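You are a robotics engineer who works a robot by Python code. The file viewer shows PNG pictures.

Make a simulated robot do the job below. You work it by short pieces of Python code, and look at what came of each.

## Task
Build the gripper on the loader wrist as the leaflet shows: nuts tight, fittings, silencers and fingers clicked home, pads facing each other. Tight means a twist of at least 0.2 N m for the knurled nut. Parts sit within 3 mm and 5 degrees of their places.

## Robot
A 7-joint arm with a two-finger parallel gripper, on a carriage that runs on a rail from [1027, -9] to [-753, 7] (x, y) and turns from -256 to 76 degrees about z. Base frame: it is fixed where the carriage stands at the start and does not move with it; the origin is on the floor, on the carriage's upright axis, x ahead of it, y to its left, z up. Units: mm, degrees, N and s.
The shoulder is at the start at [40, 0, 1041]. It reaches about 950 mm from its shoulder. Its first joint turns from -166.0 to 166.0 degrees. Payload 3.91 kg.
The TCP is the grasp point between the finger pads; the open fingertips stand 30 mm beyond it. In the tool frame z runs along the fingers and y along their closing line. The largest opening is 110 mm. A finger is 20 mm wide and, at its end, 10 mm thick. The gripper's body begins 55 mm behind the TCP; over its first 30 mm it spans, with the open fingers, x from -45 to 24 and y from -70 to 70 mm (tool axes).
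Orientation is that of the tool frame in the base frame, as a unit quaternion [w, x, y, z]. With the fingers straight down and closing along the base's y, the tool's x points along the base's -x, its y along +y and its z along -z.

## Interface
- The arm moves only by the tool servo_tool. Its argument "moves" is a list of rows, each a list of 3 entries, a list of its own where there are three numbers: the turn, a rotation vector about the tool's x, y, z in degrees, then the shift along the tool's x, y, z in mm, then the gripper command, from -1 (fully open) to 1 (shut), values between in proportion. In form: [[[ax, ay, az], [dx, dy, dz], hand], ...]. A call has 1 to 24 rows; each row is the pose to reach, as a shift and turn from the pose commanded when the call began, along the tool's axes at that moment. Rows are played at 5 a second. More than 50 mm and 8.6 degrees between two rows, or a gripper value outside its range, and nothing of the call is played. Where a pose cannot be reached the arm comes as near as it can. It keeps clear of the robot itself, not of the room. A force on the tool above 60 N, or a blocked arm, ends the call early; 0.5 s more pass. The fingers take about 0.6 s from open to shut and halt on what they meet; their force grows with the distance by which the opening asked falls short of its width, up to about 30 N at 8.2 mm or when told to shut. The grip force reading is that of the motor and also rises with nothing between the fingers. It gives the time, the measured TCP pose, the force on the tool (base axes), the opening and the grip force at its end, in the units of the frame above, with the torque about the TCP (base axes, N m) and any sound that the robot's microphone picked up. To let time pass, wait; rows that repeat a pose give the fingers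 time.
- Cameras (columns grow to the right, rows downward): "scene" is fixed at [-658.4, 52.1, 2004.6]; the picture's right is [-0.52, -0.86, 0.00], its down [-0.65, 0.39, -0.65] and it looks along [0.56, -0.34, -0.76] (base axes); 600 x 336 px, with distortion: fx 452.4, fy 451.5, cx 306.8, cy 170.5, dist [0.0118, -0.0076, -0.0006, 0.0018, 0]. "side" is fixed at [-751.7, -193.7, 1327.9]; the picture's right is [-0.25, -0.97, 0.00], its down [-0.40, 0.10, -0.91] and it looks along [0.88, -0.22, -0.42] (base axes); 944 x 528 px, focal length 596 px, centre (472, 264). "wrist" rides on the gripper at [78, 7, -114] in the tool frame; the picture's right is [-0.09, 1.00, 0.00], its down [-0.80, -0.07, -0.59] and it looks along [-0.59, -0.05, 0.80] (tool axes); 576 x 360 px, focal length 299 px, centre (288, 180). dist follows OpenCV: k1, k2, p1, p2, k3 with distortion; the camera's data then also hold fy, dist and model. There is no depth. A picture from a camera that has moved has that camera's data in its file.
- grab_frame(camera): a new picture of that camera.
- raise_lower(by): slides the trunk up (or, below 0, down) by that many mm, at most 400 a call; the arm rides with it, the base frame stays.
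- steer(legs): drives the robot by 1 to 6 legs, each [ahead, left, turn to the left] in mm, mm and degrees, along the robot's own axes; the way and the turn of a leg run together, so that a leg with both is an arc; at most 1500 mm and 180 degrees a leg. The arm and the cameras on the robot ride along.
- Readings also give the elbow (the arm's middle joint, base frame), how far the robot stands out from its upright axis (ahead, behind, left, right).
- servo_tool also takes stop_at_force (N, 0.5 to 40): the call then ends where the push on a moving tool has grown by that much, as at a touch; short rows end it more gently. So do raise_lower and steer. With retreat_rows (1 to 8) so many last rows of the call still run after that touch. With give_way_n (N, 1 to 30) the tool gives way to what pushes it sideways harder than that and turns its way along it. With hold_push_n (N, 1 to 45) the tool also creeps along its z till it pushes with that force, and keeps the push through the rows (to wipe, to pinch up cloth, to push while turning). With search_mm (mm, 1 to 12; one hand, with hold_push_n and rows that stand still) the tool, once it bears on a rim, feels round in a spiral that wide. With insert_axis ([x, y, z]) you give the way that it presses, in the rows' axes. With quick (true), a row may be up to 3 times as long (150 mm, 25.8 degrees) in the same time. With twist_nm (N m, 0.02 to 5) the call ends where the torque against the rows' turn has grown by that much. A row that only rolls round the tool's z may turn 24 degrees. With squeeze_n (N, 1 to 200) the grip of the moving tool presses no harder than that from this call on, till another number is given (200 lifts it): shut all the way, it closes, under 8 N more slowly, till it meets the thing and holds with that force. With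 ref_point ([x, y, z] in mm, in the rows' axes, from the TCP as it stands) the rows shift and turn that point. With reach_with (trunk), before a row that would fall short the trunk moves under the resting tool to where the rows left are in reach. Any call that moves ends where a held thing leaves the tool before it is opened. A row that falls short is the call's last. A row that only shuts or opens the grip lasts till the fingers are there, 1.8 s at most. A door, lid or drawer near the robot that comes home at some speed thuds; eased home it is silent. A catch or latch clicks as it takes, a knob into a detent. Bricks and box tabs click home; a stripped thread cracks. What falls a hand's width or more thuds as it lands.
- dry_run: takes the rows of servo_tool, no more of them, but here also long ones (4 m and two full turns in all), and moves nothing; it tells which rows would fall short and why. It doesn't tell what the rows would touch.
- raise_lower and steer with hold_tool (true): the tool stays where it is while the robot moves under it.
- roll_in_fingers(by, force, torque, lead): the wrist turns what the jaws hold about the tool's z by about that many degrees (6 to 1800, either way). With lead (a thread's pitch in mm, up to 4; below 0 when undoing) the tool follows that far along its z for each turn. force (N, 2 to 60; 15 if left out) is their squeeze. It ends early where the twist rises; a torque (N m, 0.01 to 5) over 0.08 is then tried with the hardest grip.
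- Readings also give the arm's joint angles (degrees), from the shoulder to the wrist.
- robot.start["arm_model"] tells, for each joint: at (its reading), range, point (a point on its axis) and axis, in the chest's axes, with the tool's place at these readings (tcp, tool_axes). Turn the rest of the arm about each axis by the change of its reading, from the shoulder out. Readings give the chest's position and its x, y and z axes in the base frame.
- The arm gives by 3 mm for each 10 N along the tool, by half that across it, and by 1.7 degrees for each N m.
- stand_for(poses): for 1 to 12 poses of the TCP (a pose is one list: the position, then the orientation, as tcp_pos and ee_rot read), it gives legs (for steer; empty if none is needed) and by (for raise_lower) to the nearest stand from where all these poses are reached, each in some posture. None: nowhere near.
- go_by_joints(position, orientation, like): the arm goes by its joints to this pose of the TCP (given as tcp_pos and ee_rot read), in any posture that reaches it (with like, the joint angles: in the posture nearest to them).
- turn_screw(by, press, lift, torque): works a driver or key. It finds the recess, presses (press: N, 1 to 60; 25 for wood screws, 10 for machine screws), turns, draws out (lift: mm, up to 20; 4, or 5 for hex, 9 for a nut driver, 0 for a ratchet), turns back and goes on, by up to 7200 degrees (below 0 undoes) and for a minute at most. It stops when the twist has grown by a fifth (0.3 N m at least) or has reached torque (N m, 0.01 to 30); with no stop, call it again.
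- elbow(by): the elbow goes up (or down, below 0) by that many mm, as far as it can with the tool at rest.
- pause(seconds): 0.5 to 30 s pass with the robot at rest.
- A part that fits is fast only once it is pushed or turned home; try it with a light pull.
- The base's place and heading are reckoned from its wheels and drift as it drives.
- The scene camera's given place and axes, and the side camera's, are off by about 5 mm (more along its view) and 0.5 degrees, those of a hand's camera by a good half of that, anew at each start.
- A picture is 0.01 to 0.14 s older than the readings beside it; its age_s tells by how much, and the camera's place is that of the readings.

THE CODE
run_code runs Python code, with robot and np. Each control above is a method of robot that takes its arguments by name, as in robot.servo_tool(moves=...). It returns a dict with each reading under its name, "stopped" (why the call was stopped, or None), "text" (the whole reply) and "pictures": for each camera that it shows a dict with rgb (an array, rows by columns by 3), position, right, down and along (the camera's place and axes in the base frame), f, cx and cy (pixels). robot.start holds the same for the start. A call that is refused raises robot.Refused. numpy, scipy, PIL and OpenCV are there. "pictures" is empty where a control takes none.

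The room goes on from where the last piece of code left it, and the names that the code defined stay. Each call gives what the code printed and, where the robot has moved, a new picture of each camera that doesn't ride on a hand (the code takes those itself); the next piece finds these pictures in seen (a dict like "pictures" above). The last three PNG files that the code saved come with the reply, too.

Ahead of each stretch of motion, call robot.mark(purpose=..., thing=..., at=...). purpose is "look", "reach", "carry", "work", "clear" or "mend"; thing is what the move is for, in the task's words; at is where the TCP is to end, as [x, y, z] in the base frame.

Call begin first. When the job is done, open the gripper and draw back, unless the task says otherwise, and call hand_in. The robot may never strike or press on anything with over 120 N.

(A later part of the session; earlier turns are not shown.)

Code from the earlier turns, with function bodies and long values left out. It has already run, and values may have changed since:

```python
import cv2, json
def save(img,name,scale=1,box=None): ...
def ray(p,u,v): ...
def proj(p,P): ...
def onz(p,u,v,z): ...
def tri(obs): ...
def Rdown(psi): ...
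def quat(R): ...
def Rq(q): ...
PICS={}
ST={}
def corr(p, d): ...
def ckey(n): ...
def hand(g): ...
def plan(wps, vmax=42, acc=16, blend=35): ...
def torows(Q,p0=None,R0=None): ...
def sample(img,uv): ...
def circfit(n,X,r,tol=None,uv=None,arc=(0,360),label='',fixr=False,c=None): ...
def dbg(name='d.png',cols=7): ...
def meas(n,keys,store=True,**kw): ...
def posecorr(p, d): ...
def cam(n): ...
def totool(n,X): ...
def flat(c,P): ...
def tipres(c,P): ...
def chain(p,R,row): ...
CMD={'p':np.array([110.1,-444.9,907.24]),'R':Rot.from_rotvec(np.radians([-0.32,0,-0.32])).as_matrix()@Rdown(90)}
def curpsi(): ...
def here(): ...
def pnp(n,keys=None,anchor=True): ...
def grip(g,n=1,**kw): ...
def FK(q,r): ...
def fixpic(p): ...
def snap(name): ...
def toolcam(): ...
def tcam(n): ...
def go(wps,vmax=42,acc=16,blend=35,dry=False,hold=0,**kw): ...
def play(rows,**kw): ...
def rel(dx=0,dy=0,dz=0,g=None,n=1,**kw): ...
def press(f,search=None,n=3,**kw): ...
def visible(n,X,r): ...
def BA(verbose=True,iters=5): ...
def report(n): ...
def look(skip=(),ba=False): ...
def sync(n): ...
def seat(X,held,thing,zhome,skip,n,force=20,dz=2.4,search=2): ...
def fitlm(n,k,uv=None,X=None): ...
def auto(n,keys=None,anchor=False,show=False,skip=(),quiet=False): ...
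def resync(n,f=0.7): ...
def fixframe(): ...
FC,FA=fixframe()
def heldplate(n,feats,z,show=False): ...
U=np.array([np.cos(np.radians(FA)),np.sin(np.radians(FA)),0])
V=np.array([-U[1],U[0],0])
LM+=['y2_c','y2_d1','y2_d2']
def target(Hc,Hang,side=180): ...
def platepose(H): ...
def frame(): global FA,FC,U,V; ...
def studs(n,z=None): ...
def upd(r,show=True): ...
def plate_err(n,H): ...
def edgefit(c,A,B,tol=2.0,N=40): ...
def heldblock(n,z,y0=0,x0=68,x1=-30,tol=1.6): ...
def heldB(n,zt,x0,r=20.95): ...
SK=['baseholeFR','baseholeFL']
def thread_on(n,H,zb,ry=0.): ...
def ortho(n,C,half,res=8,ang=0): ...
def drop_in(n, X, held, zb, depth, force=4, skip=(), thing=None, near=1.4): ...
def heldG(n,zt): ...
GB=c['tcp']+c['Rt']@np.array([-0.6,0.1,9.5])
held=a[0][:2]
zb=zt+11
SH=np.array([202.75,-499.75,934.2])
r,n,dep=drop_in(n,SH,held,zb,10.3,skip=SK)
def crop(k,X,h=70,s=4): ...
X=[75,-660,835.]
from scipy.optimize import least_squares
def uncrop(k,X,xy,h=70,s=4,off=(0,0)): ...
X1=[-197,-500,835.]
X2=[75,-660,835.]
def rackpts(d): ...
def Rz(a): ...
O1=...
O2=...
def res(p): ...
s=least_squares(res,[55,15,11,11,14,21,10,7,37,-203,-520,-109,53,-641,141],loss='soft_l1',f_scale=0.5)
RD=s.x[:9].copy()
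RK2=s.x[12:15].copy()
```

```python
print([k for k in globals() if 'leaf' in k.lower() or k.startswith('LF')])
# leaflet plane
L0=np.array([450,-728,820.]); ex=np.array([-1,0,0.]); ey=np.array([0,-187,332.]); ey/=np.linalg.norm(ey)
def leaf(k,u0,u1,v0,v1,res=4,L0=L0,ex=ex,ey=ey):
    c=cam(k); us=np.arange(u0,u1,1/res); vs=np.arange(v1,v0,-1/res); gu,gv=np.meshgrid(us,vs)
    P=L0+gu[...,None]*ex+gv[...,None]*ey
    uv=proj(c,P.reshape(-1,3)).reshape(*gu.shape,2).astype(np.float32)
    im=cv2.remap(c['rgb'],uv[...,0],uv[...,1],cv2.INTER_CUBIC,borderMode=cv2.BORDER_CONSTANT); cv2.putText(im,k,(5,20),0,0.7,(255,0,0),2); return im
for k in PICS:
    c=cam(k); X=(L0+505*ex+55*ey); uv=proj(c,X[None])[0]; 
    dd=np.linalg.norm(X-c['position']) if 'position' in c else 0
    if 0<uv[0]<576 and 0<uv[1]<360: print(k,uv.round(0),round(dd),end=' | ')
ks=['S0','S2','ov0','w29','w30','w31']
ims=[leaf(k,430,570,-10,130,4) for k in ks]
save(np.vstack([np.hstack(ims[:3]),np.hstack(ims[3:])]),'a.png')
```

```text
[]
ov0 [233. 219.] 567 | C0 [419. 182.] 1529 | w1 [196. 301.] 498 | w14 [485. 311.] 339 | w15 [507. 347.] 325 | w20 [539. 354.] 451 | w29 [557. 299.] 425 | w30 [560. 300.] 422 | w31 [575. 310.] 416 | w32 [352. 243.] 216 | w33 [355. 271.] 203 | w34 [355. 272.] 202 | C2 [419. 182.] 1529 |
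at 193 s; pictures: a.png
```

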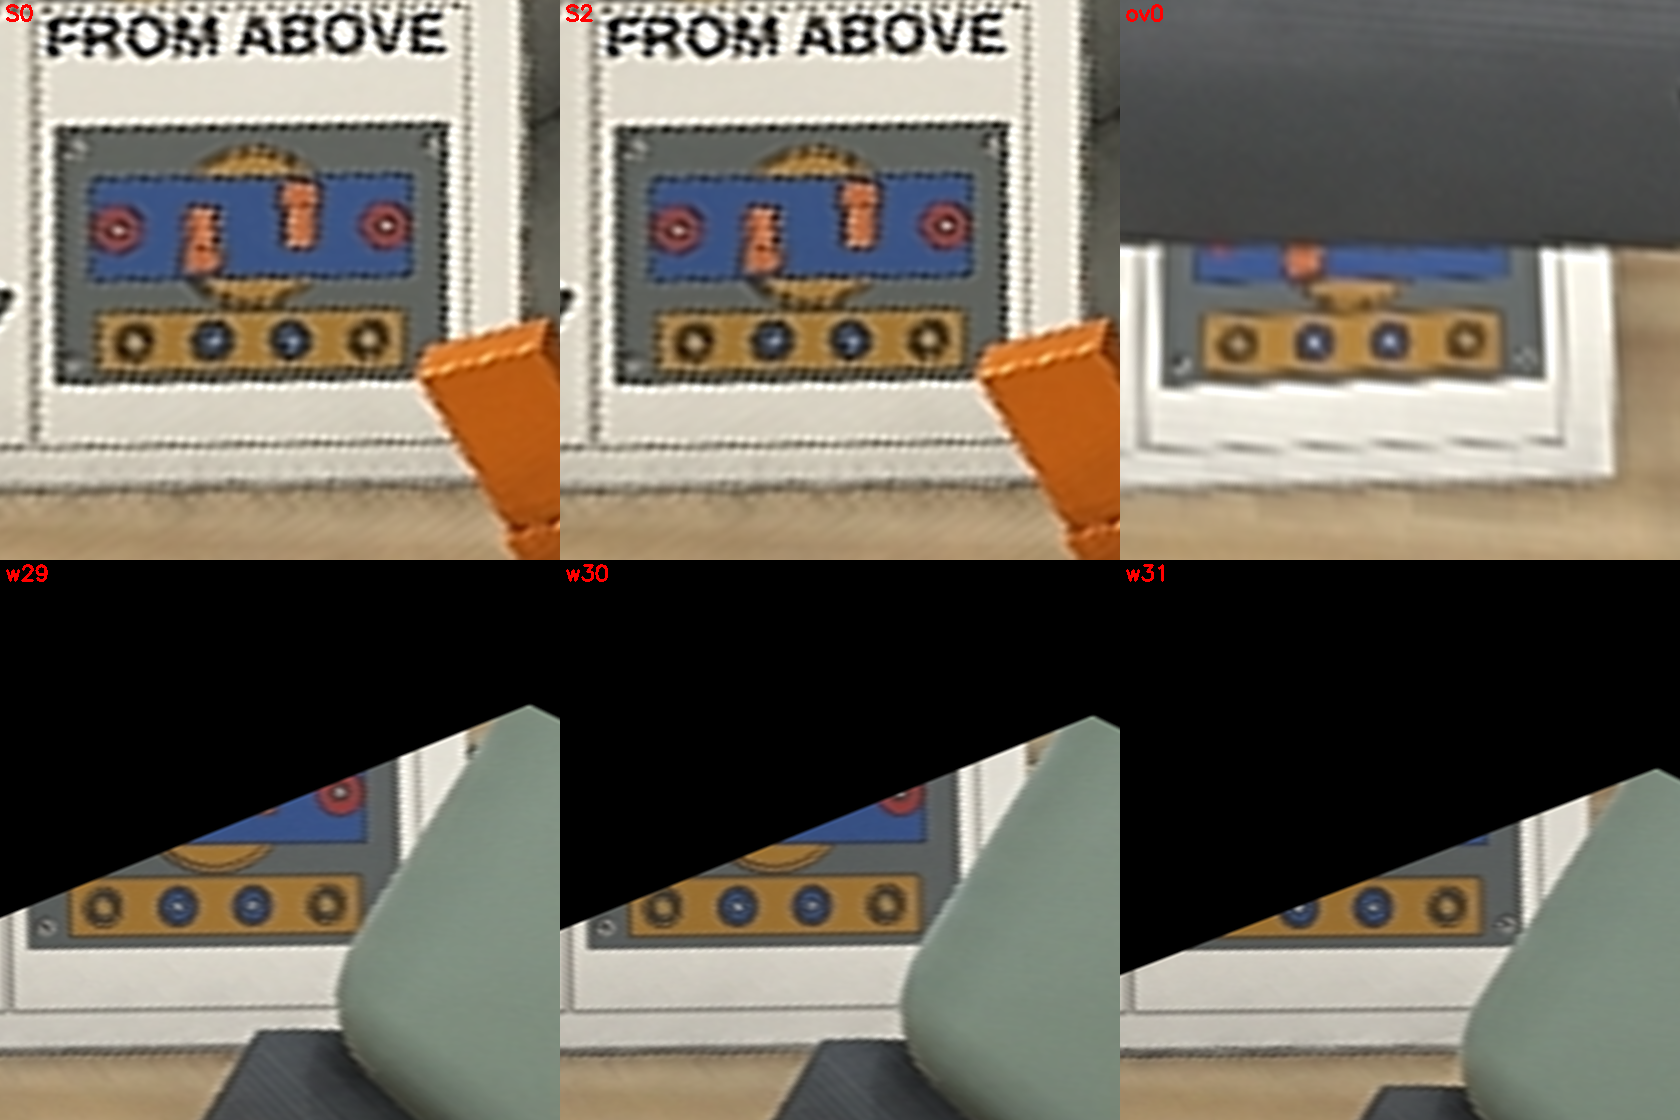

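```python
print(LM, here())
u2=np.array([np.cos(np.radians(RK2[2])),np.sin(np.radians(RK2[2]))]); G2=RK2[:2]-2.5*u2; print(G2)
wp=[(None,None,1002,None,22.6,30),(G2[0]+25,G2[1]+35,985,-10,26),(G2[0],G2[1],935,RK2[2]-180,26),(G2[0],G2[1],884,RK2[2]-180,26,30)]
ST['g']=22.6
go(wp,dry=True)
ST['g']=0
```

```text
['baseholeNL', 'baseholeNR', 'nut1', 'nut2', 'wh1', 'wh6', 'baseholeFL', 'ft2', 'ft3', 'baseholeFR'] [ 202.64 -499.57  958.43]
[  65.85 -646.96]
32 rows
[[ 202.6 -499.6  966.3  179.4   22.6]
 [ 202.5 -499.7  990.   179.2   22.6]
 [ 198.4 -503.9 1001.4  172.2   22.7]
 [ 193.6 -508.7 1000.6  164.    22.9]
 [ 188.7 -513.5  999.9  155.9   23. ]
 [ 183.9 -518.4  999.2  147.7   23.2]
 [ 179.1 -523.2  998.4  139.5   23.3]
 [ 174.3 -528.1  997.7  131.4   23.5]
 [ 169.5 -532.9  997.   123.2   23.6]
 [ 164.7 -537.7  996.2  115.1   23.8]
 [ 159.9 -542.6  995.5  106.9   23.9]
 [ 155.1 -547.4  994.8   98.8   24. ]
 [ 150.2 -552.2  994.    90.6   24.2]
 [ 145.4 -557.1  993.3   82.5   24.3]
 [ 140.6 -561.9  992.6   74.3   24.5]
 [ 135.8 -566.8  991.8   66.2   24.6]
 [ 131.  -571.6  991.1   58.    24.8]
 [ 126.2 -576.4  990.4   49.9   24.9]
 [ 121.4 -581.3  989.6   41.7   25.1]
 [ 116.6 -586.1  988.9   33.6   25.2]
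 [ 111.7 -590.9  988.2   25.4   25.4]
 [ 106.9 -595.8  987.4   17.3   25.5]
 [ 102.1 -600.6  986.7    9.1   25.7]
 [  97.3 -605.5  986.     0.9   25.8]
 [  92.4 -610.7  984.    -7.2   25.9]
 [  87.  -617.4  977.   -15.3   26. ]
 [  81.2 -625.5  965.6  -23.5   26. ]
 [  75.3 -633.7  953.9  -31.6   26. ]
 [  69.5 -641.9  942.2  -39.8   26. ]
 [  65.9 -646.9  915.5  -44.8   26. ]
 [  65.8 -647.   891.9  -44.8   26. ]
 [  65.8 -647.   884.   -44.8   26. ]]
would fall short: row 19, 20, 21, 22, 23, 24 (row 19: joint 6, 7 at its end (1 is at the shoulder); short by 2.0 mm and 42.0 degrees; another posture of the arm reaches the last pose; with reach_with the robot looks for a place from which the rows are in reach)
at 193 s; pictures: scene, side
```

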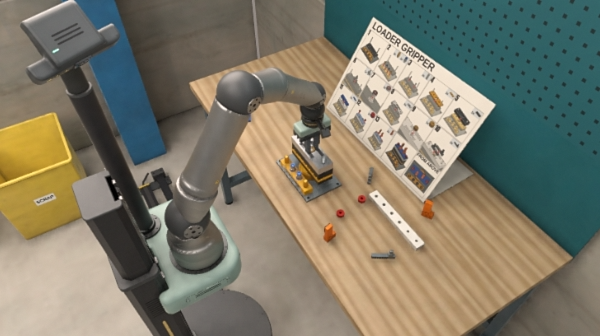

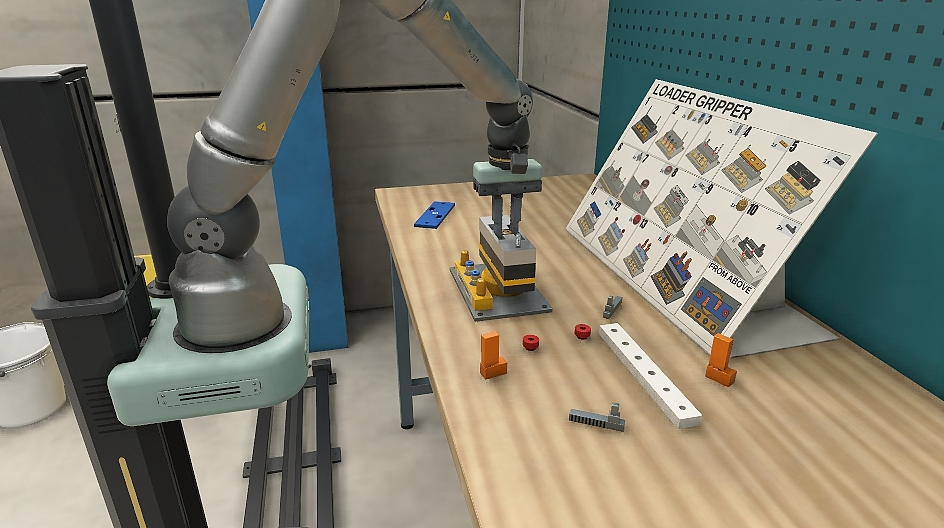

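```python
ST['g']=22.6; keep=ST['p']; ST['p']=here(); Q=plan(wp); ST['p']=keep; ST['g']=0
rows=torows(Q[np.unique(np.linspace(0,len(Q)-1,24).round().astype(int))],here(),CMD['R'])
print([round(r_[0][2]) for r_ in rows])
for r_ in rows:
    v=np.array(r_[0]); a=np.linalg.norm(v)
    if v[2]<-90: r_[0]=list(-v/a*(360-a))
print([round(r_[0][2]) for r_ in rows])
print(robot.dry_run(moves=rows)['text'])
print([(j['at'],j['range']) for j in robot.start['arm_model']['joints']] if 'joints' in robot.start['arm_model'] else robot.start['arm_model'])
print(ST['r']['joint angles'])
```

```text
[0, 0, 15, 24, 32, 48, 56, 64, 81, 89, 97, 113, 121, 138, 146, 154, 170, 178, -173, -157, -149, -141, -136, -136]
[0, 0, 15, 24, 32, 48, 56, 64, 81, 89, 97, 113, 121, 138, 146, 154, 170, 178, 187, 203, 211, 219, 224, 224]
every row is in reach
{'at': [-1.1, 4.6, -1.65, 100.69, 0.14, 74.7, -0.61], 'range': [[-164.0, 164.0], [-84.0, 118.0], [-147.0, 147.0], [2.0, 147.0], [-164.0, 164.0], [-115.0, 115.0], [-172.0, 172.0]], 'point': [[40.0, 0.0, -160.0], [40.0, 0.0, 0.0], [49.1, 0.2, 113.6], [108.2, 0.2, 375.7], [229.3, -0.9, 381.8], [465.4, -3.3, 317.3], [465.4, -3.3, 247.3]], 'axis': [[0.0, 0.0, -1.0], [-0.0193, 0.9998, 0.0], [0.0803, 0.0015, 0.9968], [0.0094, 1.0, -0.0023], [0.9646, -0.0097, -0.2637], [0.01, 0.9999, 0.0], [0.0002, 0.0, -1.0]], 'slides': [False, False, False, False, False, False, False], 'tcp': [465.4, -3.3, 112.3], 'tool_axes': [[-1.0, -0.0006, -0.0002], [-0.0006, 1.0, 0.0], [0.0002, 0.0, -1.0]]}
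[5.6, 24.4, 25.4, 109.4, -13.4, 48.9, -63.4]
at 193 s; pictures: scene, side
```

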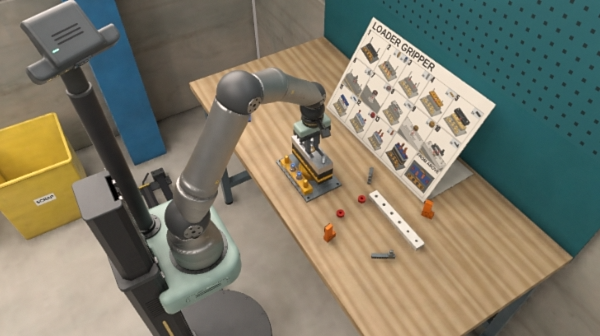

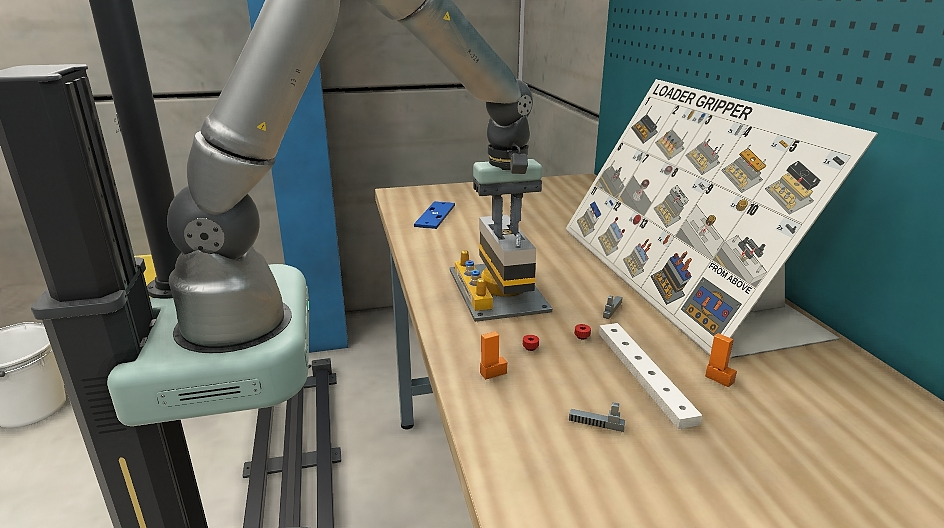

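```python
robot.mark(purpose='clear',thing='pinion',at=[202.5,-499.6,985.])
play([[[0,0,0],[0,0,0],hand(22.6)],[[0,0,0],[0,0,-3],hand(22.6)],[[0,0,0],[0,0,-12],hand(22.6)],[[0,0,0],[0,0,-30],hand(24)]])
npin=look(SK); resync(npin,0.6)
save(PICS[npin]['rgb'],'b.png',4,(190,60,400,220))
robot.mark(purpose='reach',thing='rack',at=[float(G2[0]),float(G2[1]),861.])
wp=[(188,-514,1004,160,25),(G2[0]+25,G2[1]+35,985,-10,26),(G2[0],G2[1],935,RK2[2]-180,26),(G2[0],G2[1],884,RK2[2]-180,26,30)]
go(wp)
n=look(SK)
save(PICS[n]['rgb'],'a.png',2.5)
```

```text
t 194.7 tcp [ 203.2 -498.1  989.3] psi 179.43 tilt 0.11 F [0.5, 0.7, -0.6] T [0.0, 0.0, 0.01] gap 24.4 gf 0.1 stop: 
   rows 4 read-cmd [0.6  1.48 0.87] rot [-0.03 -0.04  0.03]
   used ['ft2', 'ft3'] rejected []
   w85 true [ 202.92 -498.71  989.05] true-read [ 0.28 -0.64  0.04] [-0.03 -0.02  0.01] true-cmd [0.32 0.88 0.62] [-0.04 -0.1  -0.03] rms 0.03 []
t 198.3 tcp [ 129.5 -574.3  992.9] psi 57.90 tilt 0.34 F [0.1, -0.7, -0.2] T [0.01, 0.04, -0.01] gap 25.0 gf 0.0 stop: 
   rows 16 read-cmd [-0.16 -1.48  0.31] rot [ 0.3   0.17 -0.01]
t 201.7 tcp [  65.8 -647.4  884.2] psi -44.67 tilt 0.34 F [-0.4, 0.3, -0.4] T [-0.01, -0.03, -0.01] gap 25.0 gf 0.1 stop: 
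   rows 15 read-cmd [-0.05 -0.44  0.2 ] rot [0.13 0.32 0.17]
   used ['baseholeNR'] rejected []
   w86 true [  66.04 -647.12  884.52] true-read [-0.16  0.02  0.03] [0.   0.   0.01] true-cmd [ 0.2  -0.17  0.52] [0.11 0.29 0.13] rms 0.00 []
at 202 s; pictures: scene, side, b.png, a.png
```

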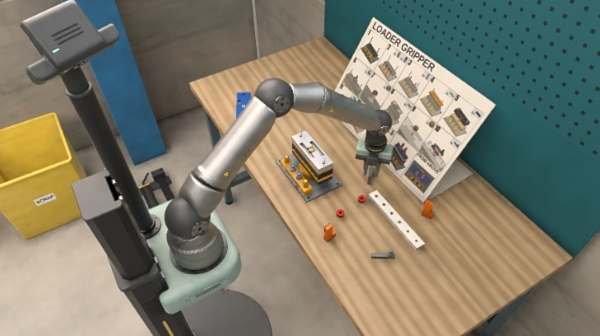

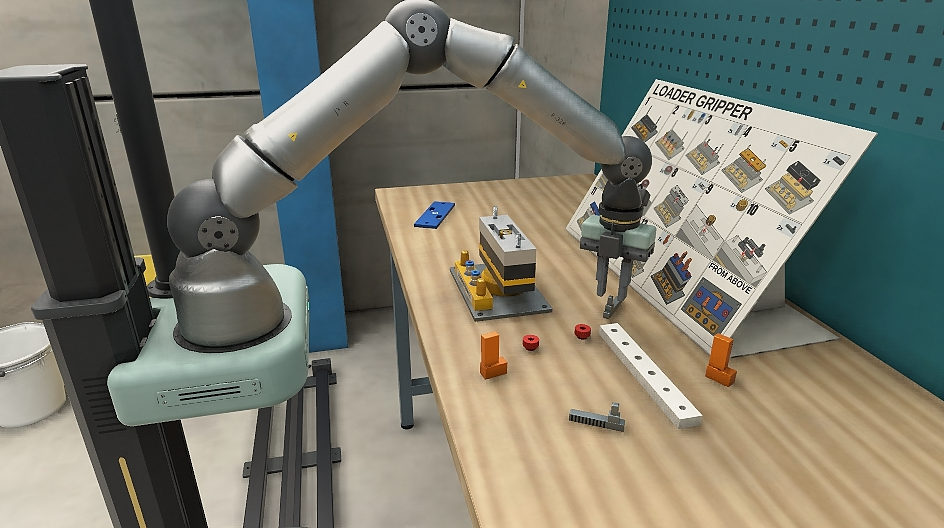

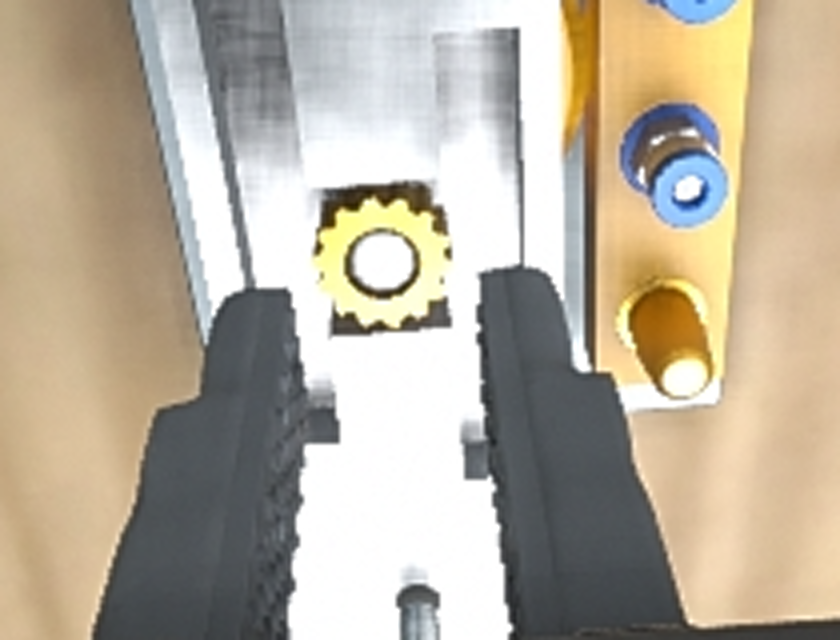

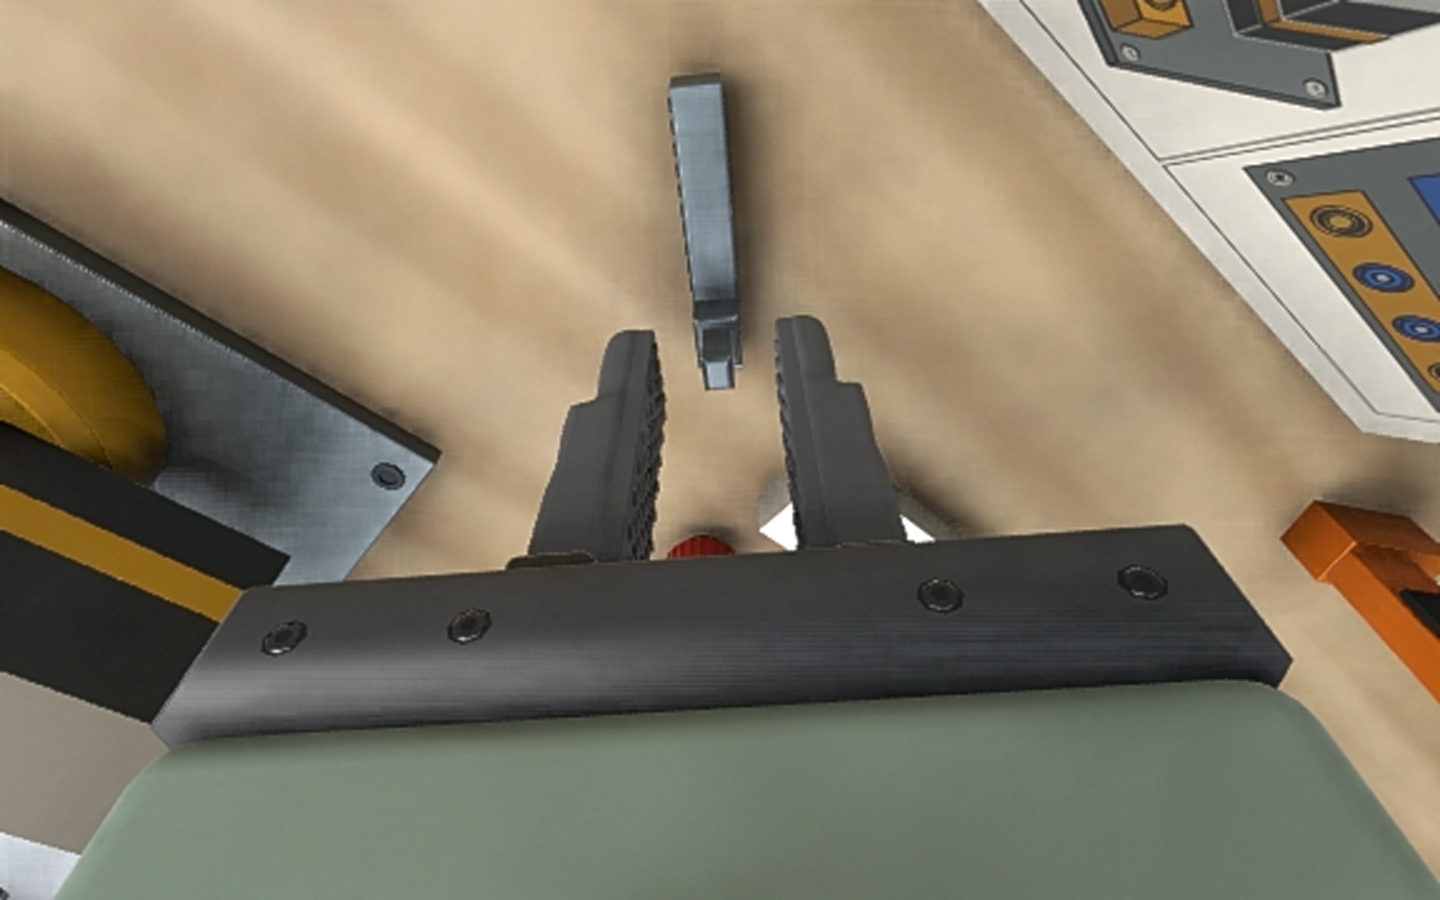

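```python
EDG=[('tLt','tLo'),('tLt','tPt'),('tLo','tPo'),('tPt','tPo'),('bLt','bLo'),('ntLt','ntLo'),('ntPt','ntPo'),('ntLt','ntPt'),('ntLo','ntPo'),('nbLt','nbLo'),('ptLt','ptLo'),('ptPt','ptPo'),('ptLt','ptPt'),('ptLo','ptPo')]
def overlay(c,P,E,box,s=8,col=(255,0,0)):
    x0,y0,x1,y1=box; im=cv2.resize(c['rgb'][y0:y1,x0:x1],None,fx=s,fy=s,interpolation=cv2.INTER_CUBIC); raw=im.copy()
    for a,b in E:
        q=(proj(c,np.array([P[a],P[b]]))-[x0,y0]+0.5)*s-0.5
        cv2.line(im,tuple((q[0]*16).astype(int)),tuple((q[1]*16).astype(int)),col,1,cv2.LINE_AA,4)
    return np.hstack([raw,im])
def rackworld(q,d=None,z=820.1): return {k:Rz(q[2])@v+[q[0],q[1],z] for k,v in rackpts(RD if d is None else d).items()}
c=cam(n)
save(overlay(c,rackworld(RK2),EDG,(250,20,320,165),8),'a.png')
P=rackworld(RK2)
for a,b in (('tLt','nbLt'),('tLo','nbLo'),('tLt','tLo')):
    A,B,e=edgefit(c,P[a]*0.93+P[b]*0.07,P[a]*0.07+P[b]*0.93,1.5); print(a,b,Rz(RK2[2]).T@(A-[*RK2[:2],820.1]),Rz(RK2[2]).T@(B-[*RK2[:2],820.1]),e)
```

```text
tLt nbLt [-52.66  -5.33  10.6 ] [-10.79  -5.35  10.6 ] 0.0587231583932671
tLo nbLo [-52.66   5.41  10.6 ] [-10.79   4.93  10.6 ] 0.07643726075473416
tLt tLo [-55.48  -4.46  10.6 ] [-55.45   4.46  10.6 ] 0.051983795381387254
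at 202 s; pictures: a.png
```

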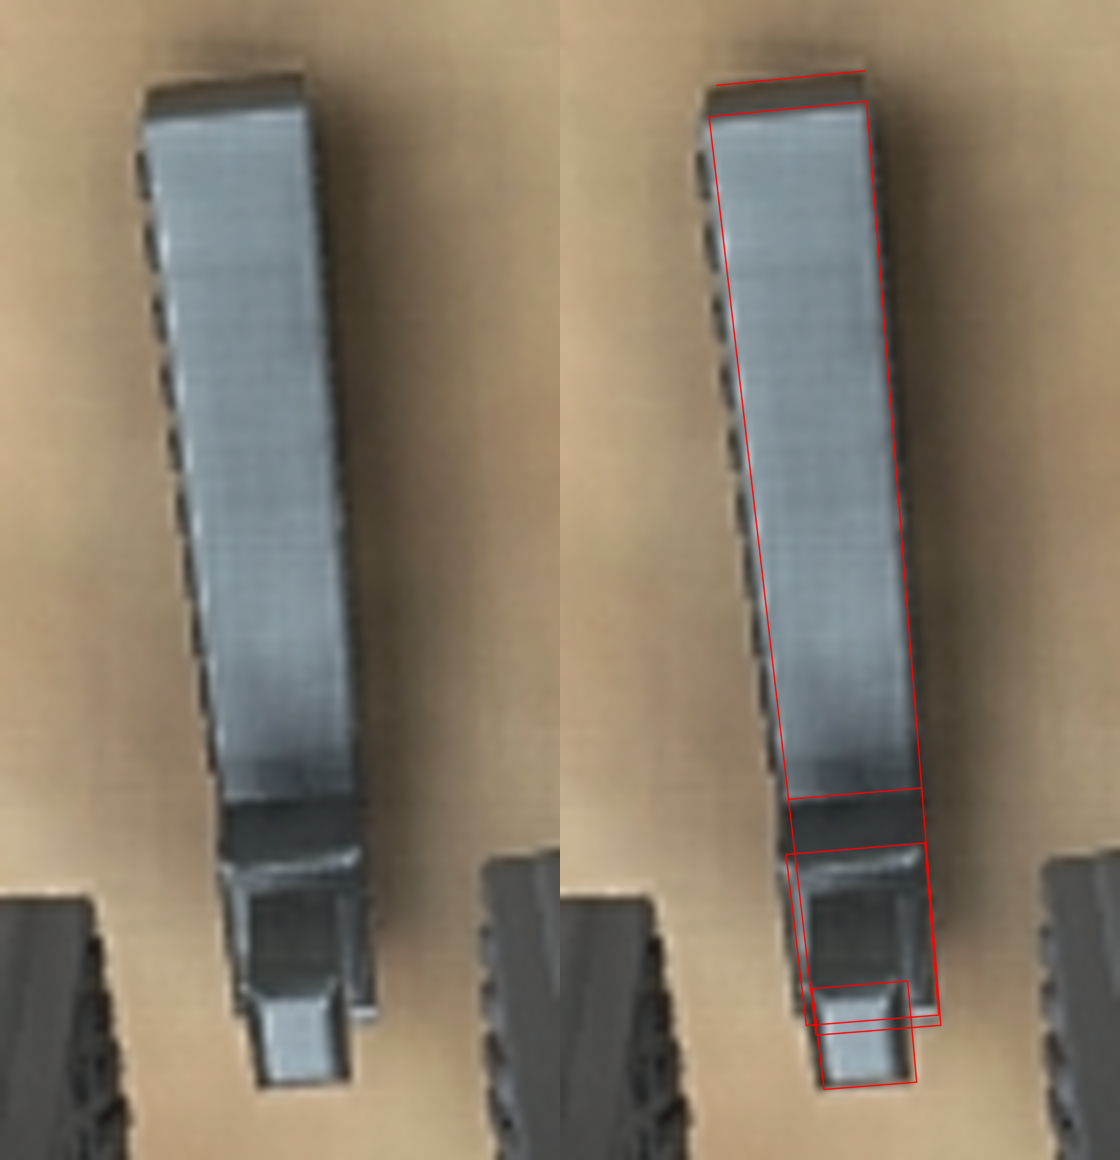

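```python
def overlay(c,P,E,box,s=8,col=(255,0,0)):
    x0,y0,x1,y1=box; im=cv2.resize(c['rgb'][y0:y1,x0:x1],None,fx=s,fy=s,interpolation=cv2.INTER_CUBIC); raw=im.copy()
    for a,b in E:
        q=(proj(c,np.array([P[a],P[b]]))-[x0,y0])*s-0.5
        cv2.line(im,tuple((q[0]*16).astype(int)),tuple((q[1]*16).astype(int)),col,1,cv2.LINE_AA,4)
    return np.hstack([raw,im])
RK2[:2]+=Rz(RK2[2])[:2,:2]@[0.3,-0.15]; RK2[2]-=0.3
u2=Rz(RK2[2])[:2,0]; G2=RK2[:2]-2.5*u2
t=totool(n,[*G2,860.6]); print(t)
play([[[0,0,0],[t[0]*k,t[1]*k,t[2]*f],hand(g)] for k,f,g in ((0.6,0.3,22),(1,0.7,19),(1,1,19))])
n=look(SK); c=cam(n); print(c['tcp'],totool(n,[*G2,860.6]))
save(overlay(c,rackworld(RK2),EDG,(245,20,325,185),6),'a.png')
```

```text
[-0.44 -0.17 23.92]
t 202.8 tcp [  64.4 -647.6  861.2] psi -44.67 tilt 0.47 F [0.4, 0.6, -0.3] T [-0.01, -0.01, -0.01] gap 19.2 gf 0.0 stop: 
   rows 3 read-cmd [-1.26 -1.08  1.12] rot [0.28 0.38 0.17]
   used ['baseholeNR'] rejected []
   w87 true [  65.19 -648.29  861.14] true-read [ 0.21 -0.29 -0.35] [-0.02  0.   -0.01] true-cmd [-0.46 -1.77  1.05] [0.21 0.38 0.17] rms 0.01 []
[  65.19 -648.29  861.14] [-0.77 -1.55  0.54]
at 203 s; pictures: scene, side, a.png
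```

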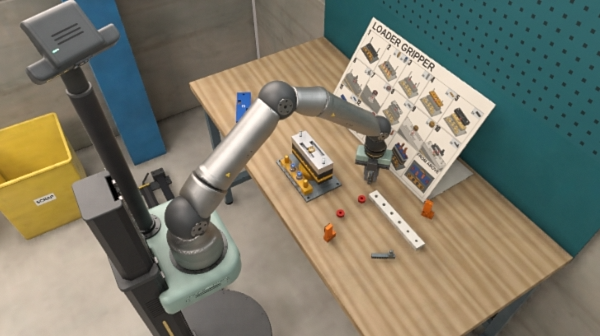

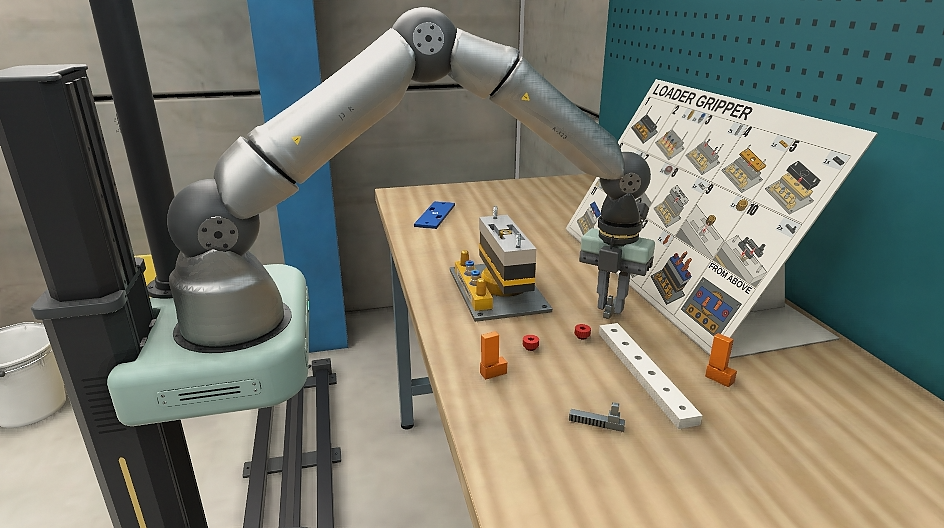

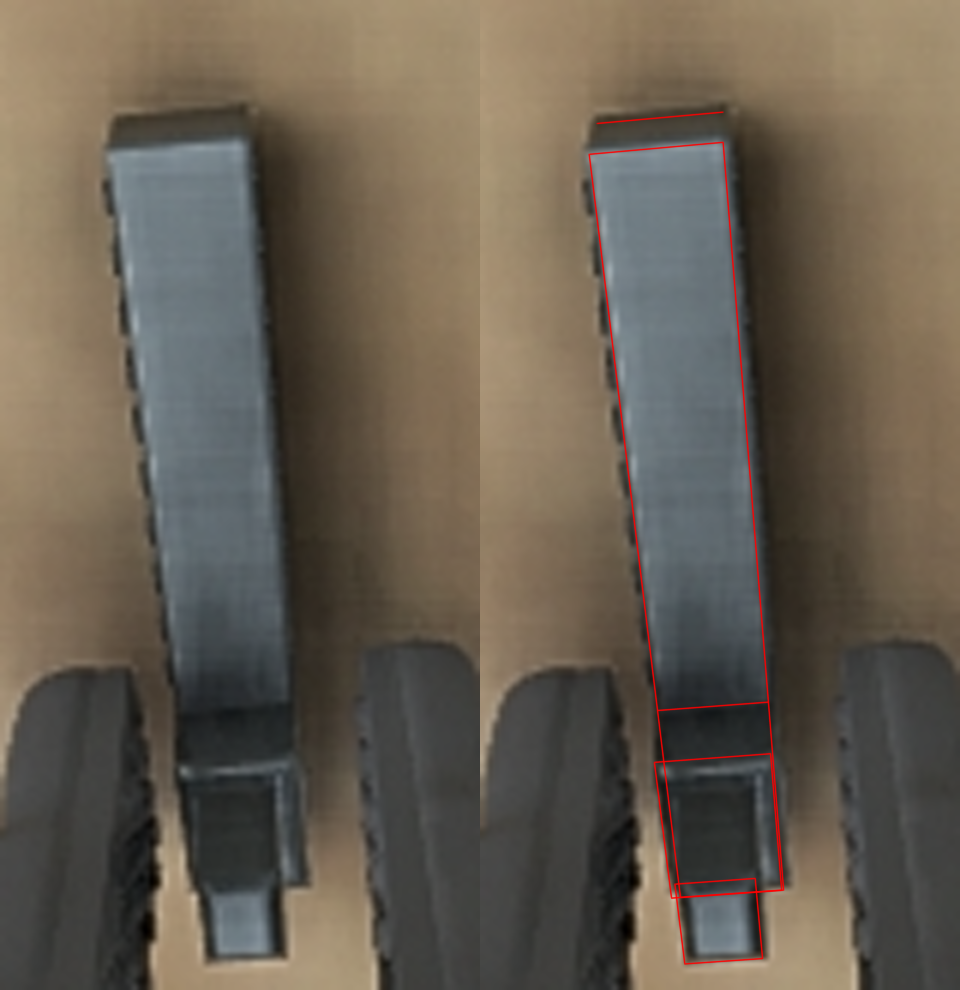

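```python
d=[-0.3,-1.3,0.6]
play([[[0,0,0],d,hand(15.5)]]+[[[0,0,0],d,1]]*3)
n=look(SK); c=cam(n); print(c['tcp'],totool(n,[*G2,860.6]))
save(overlay(c,rackworld(RK2),EDG,(245,20,325,185),6),'a.png')
```

```text
t 203.9 tcp [  64.9 -646.1  860.5] psi -44.67 tilt 0.36 F [-1.4, -0.3, 2.9] T [-0.04, 0.0, -0.01] gap 10.6 gf 29.6 stop: 
   | mean force: [-1.02, -0.7, 2.24]
   rows 4 read-cmd [-1.46 -0.71  1.02] rot [0.03 0.36 0.17]
   used ['baseholeNR'] rejected []
   w88 true [  65.82 -646.32  859.9 ] true-read [ 0.4  -0.56 -0.69] [-0.03  0.01 -0.02] true-cmd [-0.54 -0.93  0.42] [0.05 0.34 0.07] rms 0.02 []
[  65.82 -646.32  859.9 ] [ 0.16  0.3  -0.7 ]
at 204 s; pictures: scene, side, a.png
```

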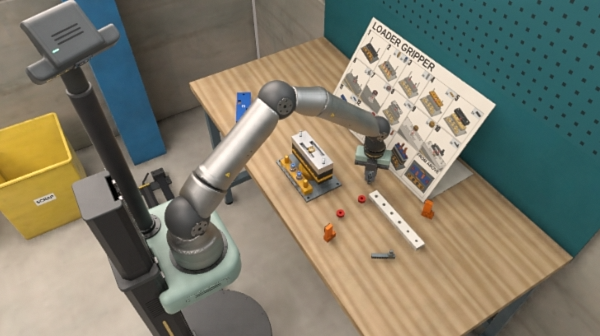

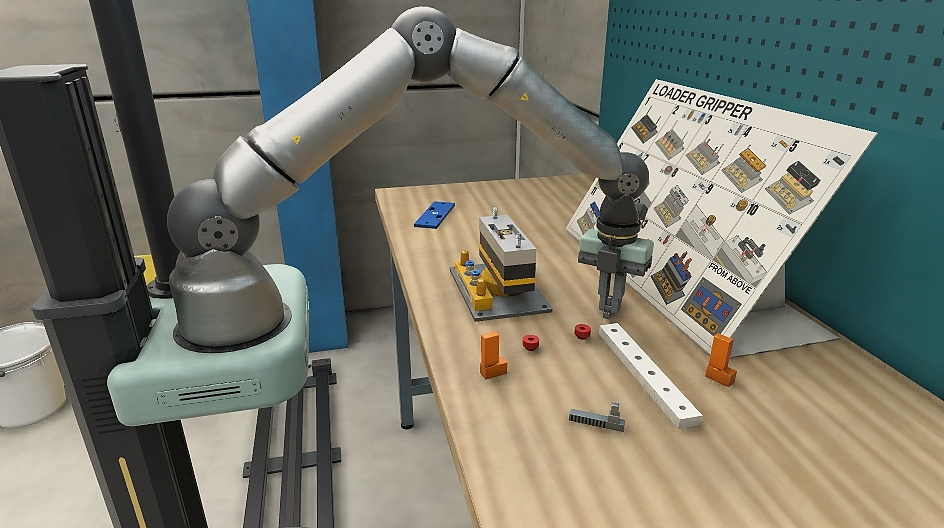

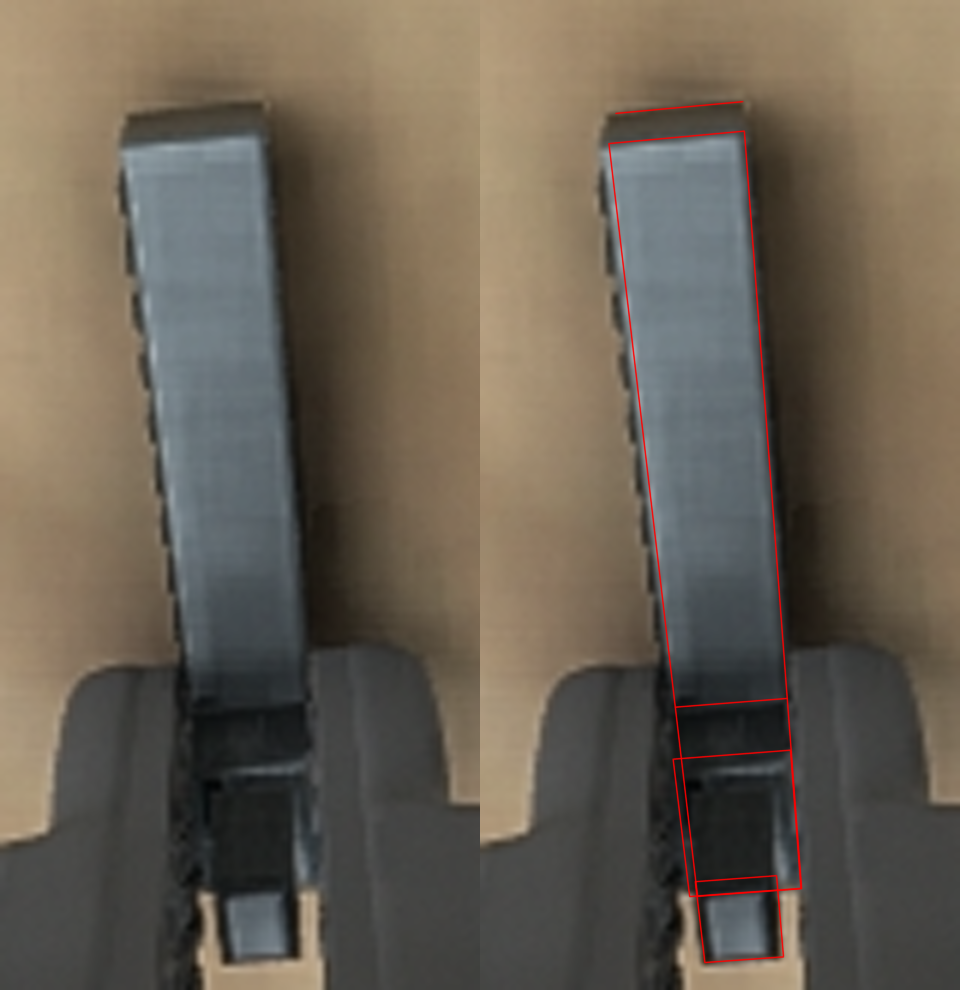

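```python
print(U,V,FA,GB)
resync(n,0.6)
zrb=40.3
NK2=np.array(GB[:2])-26*np.array(U[:2])-16.35*np.array(V[:2]); T2=NK2+2.5*np.array(U[:2]); print(NK2,T2)
robot.mark(purpose='carry',thing='rack',at=[float(T2[0]),float(T2[1]),965.])
p=here()
go([(p[0],p[1],885,None,0,14),(95,-612,990,-25,0),(T2[0],T2[1],993,FA-0.3,0),(T2[0],T2[1],935.55+5+zrb,FA-0.3,0,12)],vmax=34,acc=12,blend=25)
n=look(SK)
save(PICS[n]['rgb'],'a.png',2.5)
save(PICS[n]['rgb'],'b.png',6,(210,0,370,180))
```

```text
[ 1.   -0.01  0.  ] [0.01 1.   0.  ] -0.5541479331188505 [ 202.47 -499.61  935.55]
[ 176.31 -515.71] [ 178.81 -515.73]
t 206.8 tcp [ 179.5 -514.1  981.8] psi -0.92 tilt 0.47 F [-0.8, 0.2, -0.6] T [0.01, 0.03, 0.0] gap 10.6 gf 29.8 stop: 
   rows 12 read-cmd [0.69 1.63 0.95] rot [-0.46 -0.11 -0.06]
   used ['baseholeNL', 'ft2', 'ft3'] rejected []
   w89 true [ 178.98 -514.9   981.3 ] true-read [-0.59 -0.63 -0.56] [-0.03 -0.1  -0.06] true-cmd [0.17 0.83 0.45] [-0.47 -0.19 -0.1 ] rms 0.14 []
at 207 s; pictures: scene, side, a.png, b.png
```

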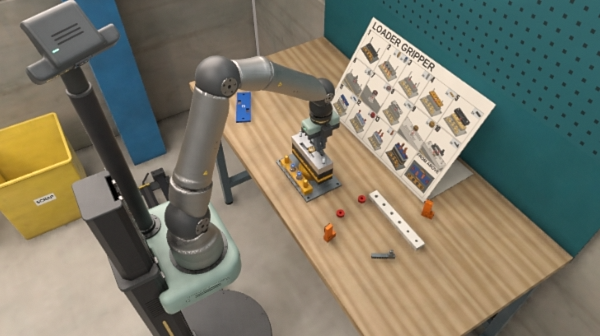

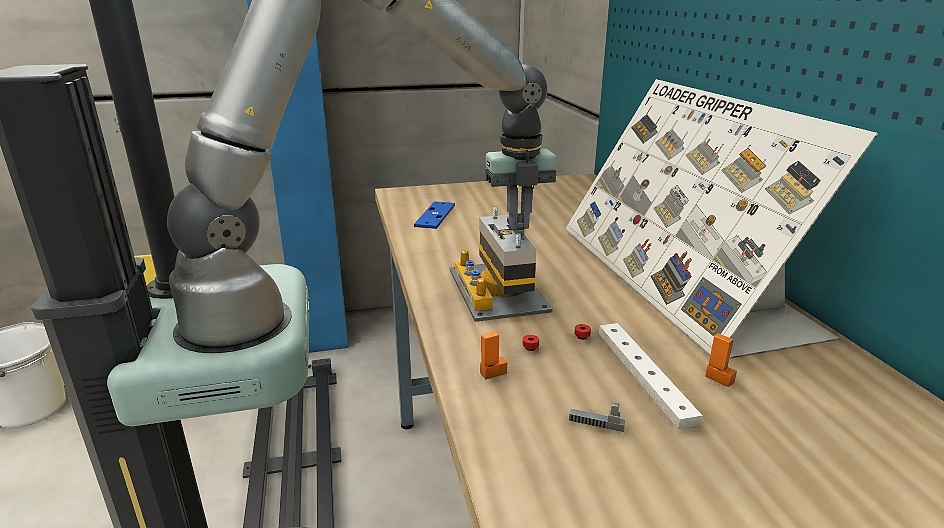

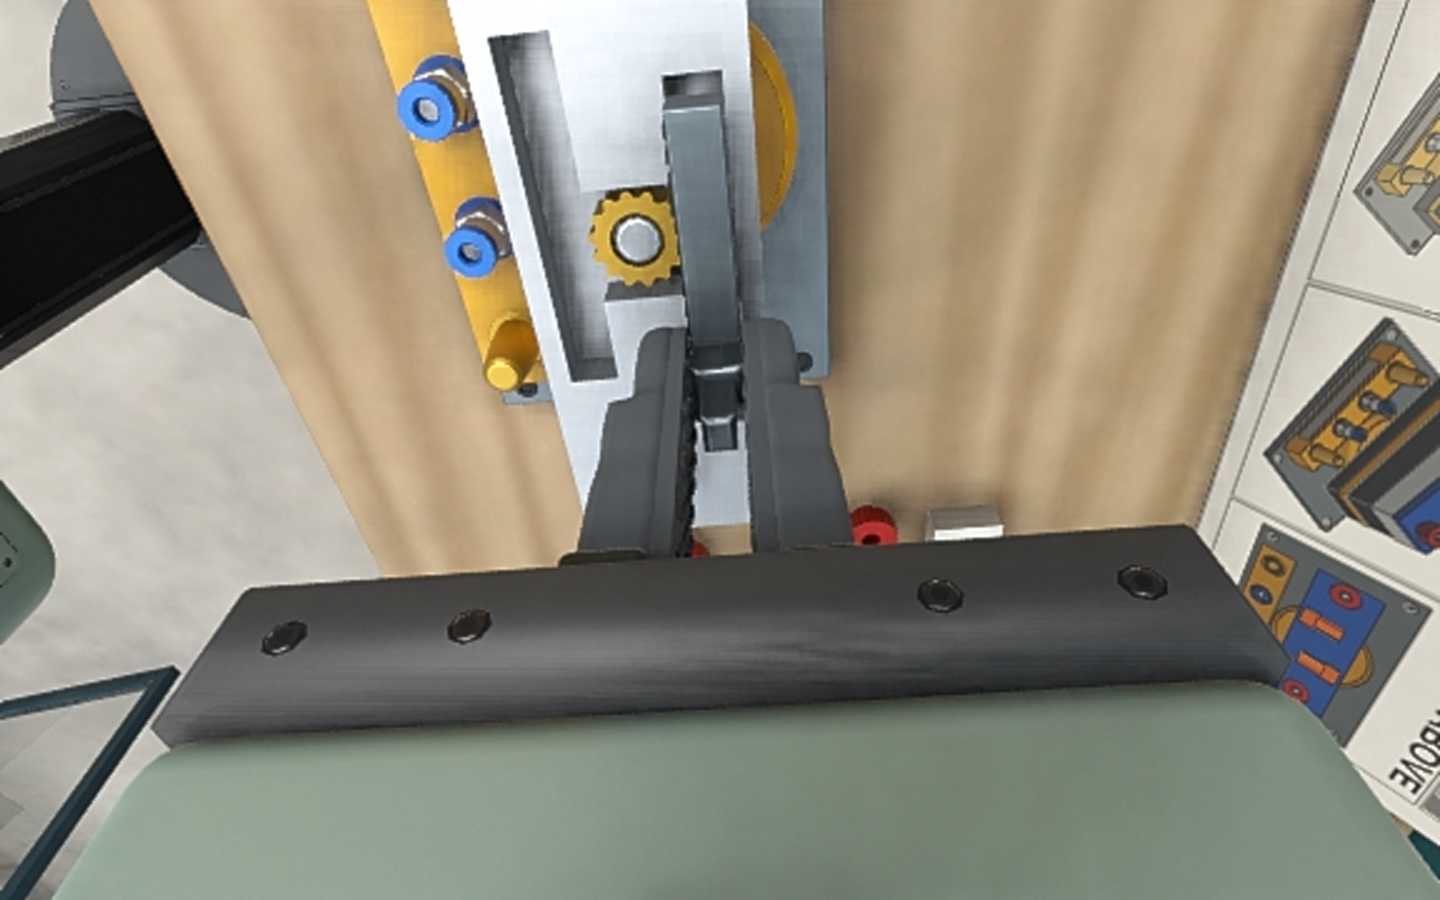

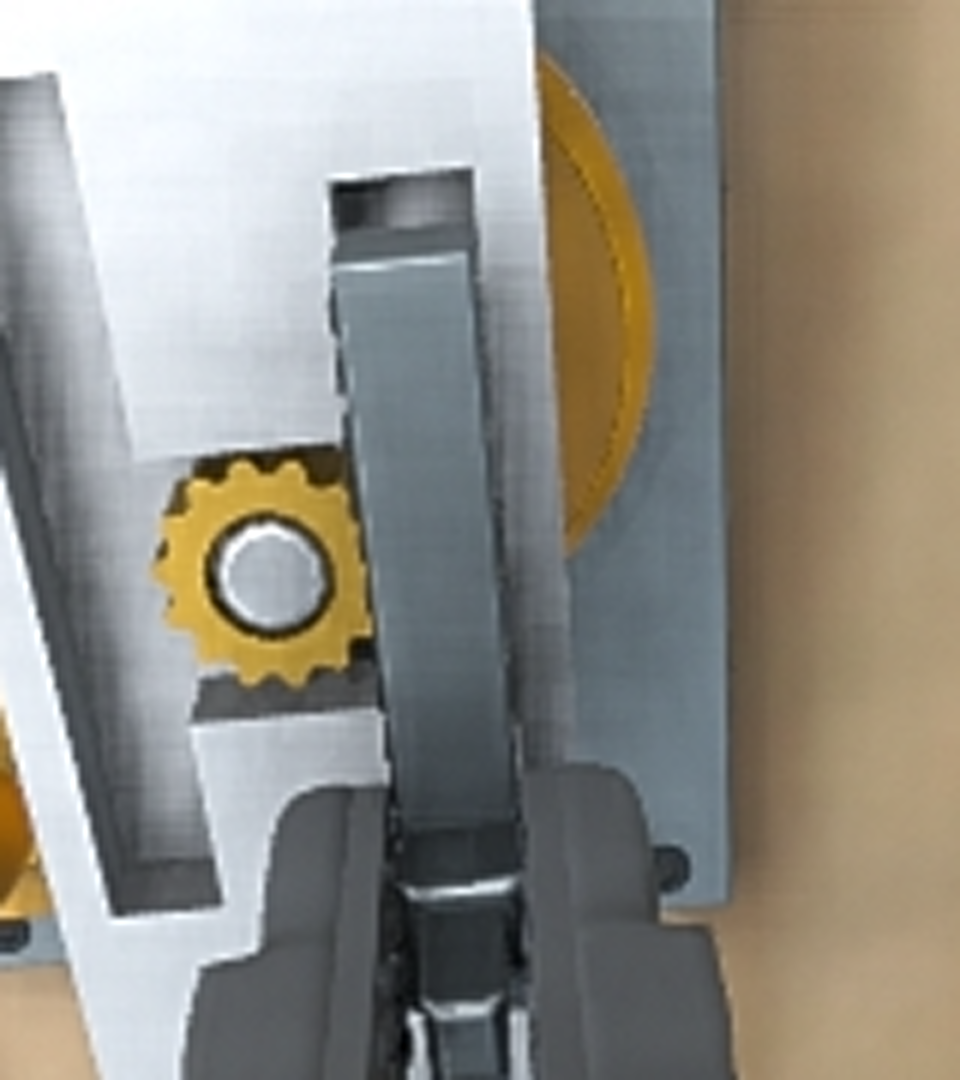

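```python
def F2B(x,y,z=None): return np.array(GB)+x*U+y*V+np.array([0,0,0 if z is None else z-GB[2]])
def B2F(X): d=np.array(X)-np.array(GB); return np.array([d@U,d@V,X[2]])
def blockmeas(n,sg):
    # sg=-1: far slot, +1: near slot (features mirrored through the centre)
    c=cam(n); out={}
    for nm,(a,b) in dict(outer=((40,-28),(-12,-28)),opp=((40,28),(-40,28)),oppslot=((40,22.2),(-30,22.2)),oppin=((42,10.5),(18,10.5)),end=((34,-20.5),(34,-12)),oppend=((44,20.5),(44,12)),oppend2=((-34,20.5),(-34,12))).items():
        A,B,e=edgefit(c,F2B(-sg*a[0],-sg*a[1]),F2B(-sg*b[0],-sg*b[1]),1.4)
        out[nm]=(-sg*B2F(A)[:2],-sg*B2F(B)[:2],e); print('   ',nm,out[nm][0].round(2),out[nm][1].round(2),round(e,2))
    return out
o=blockmeas(n,-1)
def profile(c,xs,z,ys=np.arange(-8,8.01,0.1),w=3):
    out=[]
    for x in xs:
        gx,gy=np.meshgrid(np.linspace(x-w,x+w,13),ys); P=np.stack([gx,gy,np.full(gx.shape,z)],-1)
        out.append(sample(c['rgb'],proj(c,P.reshape(-1,3)).reshape(*gx.shape,2)).mean((1,2)))
    return ys,np.array(out)
tc=tcam(n); ztr=zrb-11
for sgn in (-1,1): print(edgefit(tc,[50,5.3*sgn,ztr],[14,5.3*sgn,ztr],1.2))
print('end',edgefit(tc,[53,-4,ztr],[53,4,ztr],1.5),edgefit(tc,[53,-4,zrb],[53,4,zrb],1.5))
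import matplotlib; matplotlib.use('Agg'); import matplotlib.pyplot as plt
fig,ax=plt.subplots(2,1,figsize=(12,9))
for a_,k in zip(ax,('w88',n)):
    ys,I=profile(tcam(k),[48,40,30,22,14],ztr)
    for i,x in enumerate([48,40,30,22,14]): a_.plot(ys,I[i],label=str(x))
    a_.grid(); a_.legend(); a_.set_xticks(np.arange(-8,8.1,1))
plt.savefig('a.png')
```

```text
outer [ 40.   -27.95] [-12.   -27.75] 0.08
    opp [40.   28.23] [-40.    28.44] 0.07
    oppslot [40.  22.4] [-30.    22.68] 0.07
    oppin [42.   10.41] [18.   10.47] 0.07
    end [ 33.62 -20.5 ] [ 33.5 -12. ] 0.04
    oppend [43.7 20.5] [43.63 12.  ] 0.05
    oppend2 [-34.01  20.5 ] [-34.38  12.  ] 0.03
(array([50.  , -5.96, 29.3 ]), array([14.  , -5.27, 29.3 ]), np.float64(0.3080189425064144))
(array([50.  ,  5.21, 29.3 ]), array([14. ,  5.3, 29.3]), np.float64(0.10848966152922446))
end (array([53.74, -4.  , 29.3 ]), array([53.72,  4.  , 29.3 ]), np.float64(0.05424930086046714)) (array([51.51, -4.  , 40.3 ]), array([51.52,  4.  , 40.3 ]), np.float64(0.013573208356869038))
Traceback (most recent call last):
  File "code89", line 21, in <module>
    import matplotlib; matplotlib.use('Agg'); import matplotlib.pyplot as plt
    ^^^^^^^^^^^^^^^^^
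ModuleNotFoundError: No module named 'matplotlib'
at 207 s; pictures: none, as the robot has not moved
```

```python
def plot(x,Y,W=1300,H=420,yl=(0,260)):
    im=np.full((H,W,3),255,np.uint8); X=(x-x[0])/(x[-1]-x[0])*(W-1)
    for v in np.arange(np.ceil(x[0]),x[-1]+.01):
        u=int((v-x[0])/(x[-1]-x[0])*(W-1)); cv2.line(im,(u,0),(u,H),(200,200,200)); cv2.putText(im,'%d'%v,(u+2,H-4),0,0.5,(0,0,0))
    for y,col in zip(Y,[(255,0,0),(255,140,0),(0,170,0),(0,0,255),(160,0,160),(0,0,0)]):
        cv2.polylines(im,[(np.stack([X,H-(y-yl[0])/(yl[1]-yl[0])*H],1)*16).astype(np.int32)],False,col,1,cv2.LINE_AA,4)
    return im
ims=[plot(*profile(tcam(k),[48,40,30,22,14],ztr)) for k in ('w88',n)]
ims.append(plot(*profile(tc,[53],35,w=0.3)))
save(np.vstack(ims),'a.png')
c=cam(n)
for x in (34,-36): print('slot centre in tool',totool(n,F2B(x,-16.35)))
print(c['tcp'],c['Rt'])
```

```text
slot centre in tool [57.19  0.06 45.94]
slot centre in tool [-12.81   0.55  45.71]
[ 178.98 -514.9   981.3 ] [[ 1.   -0.02  0.  ]
 [-0.02 -1.   -0.01]
 [ 0.    0.01 -1.  ]]
at 207 s; pictures: a.png
```

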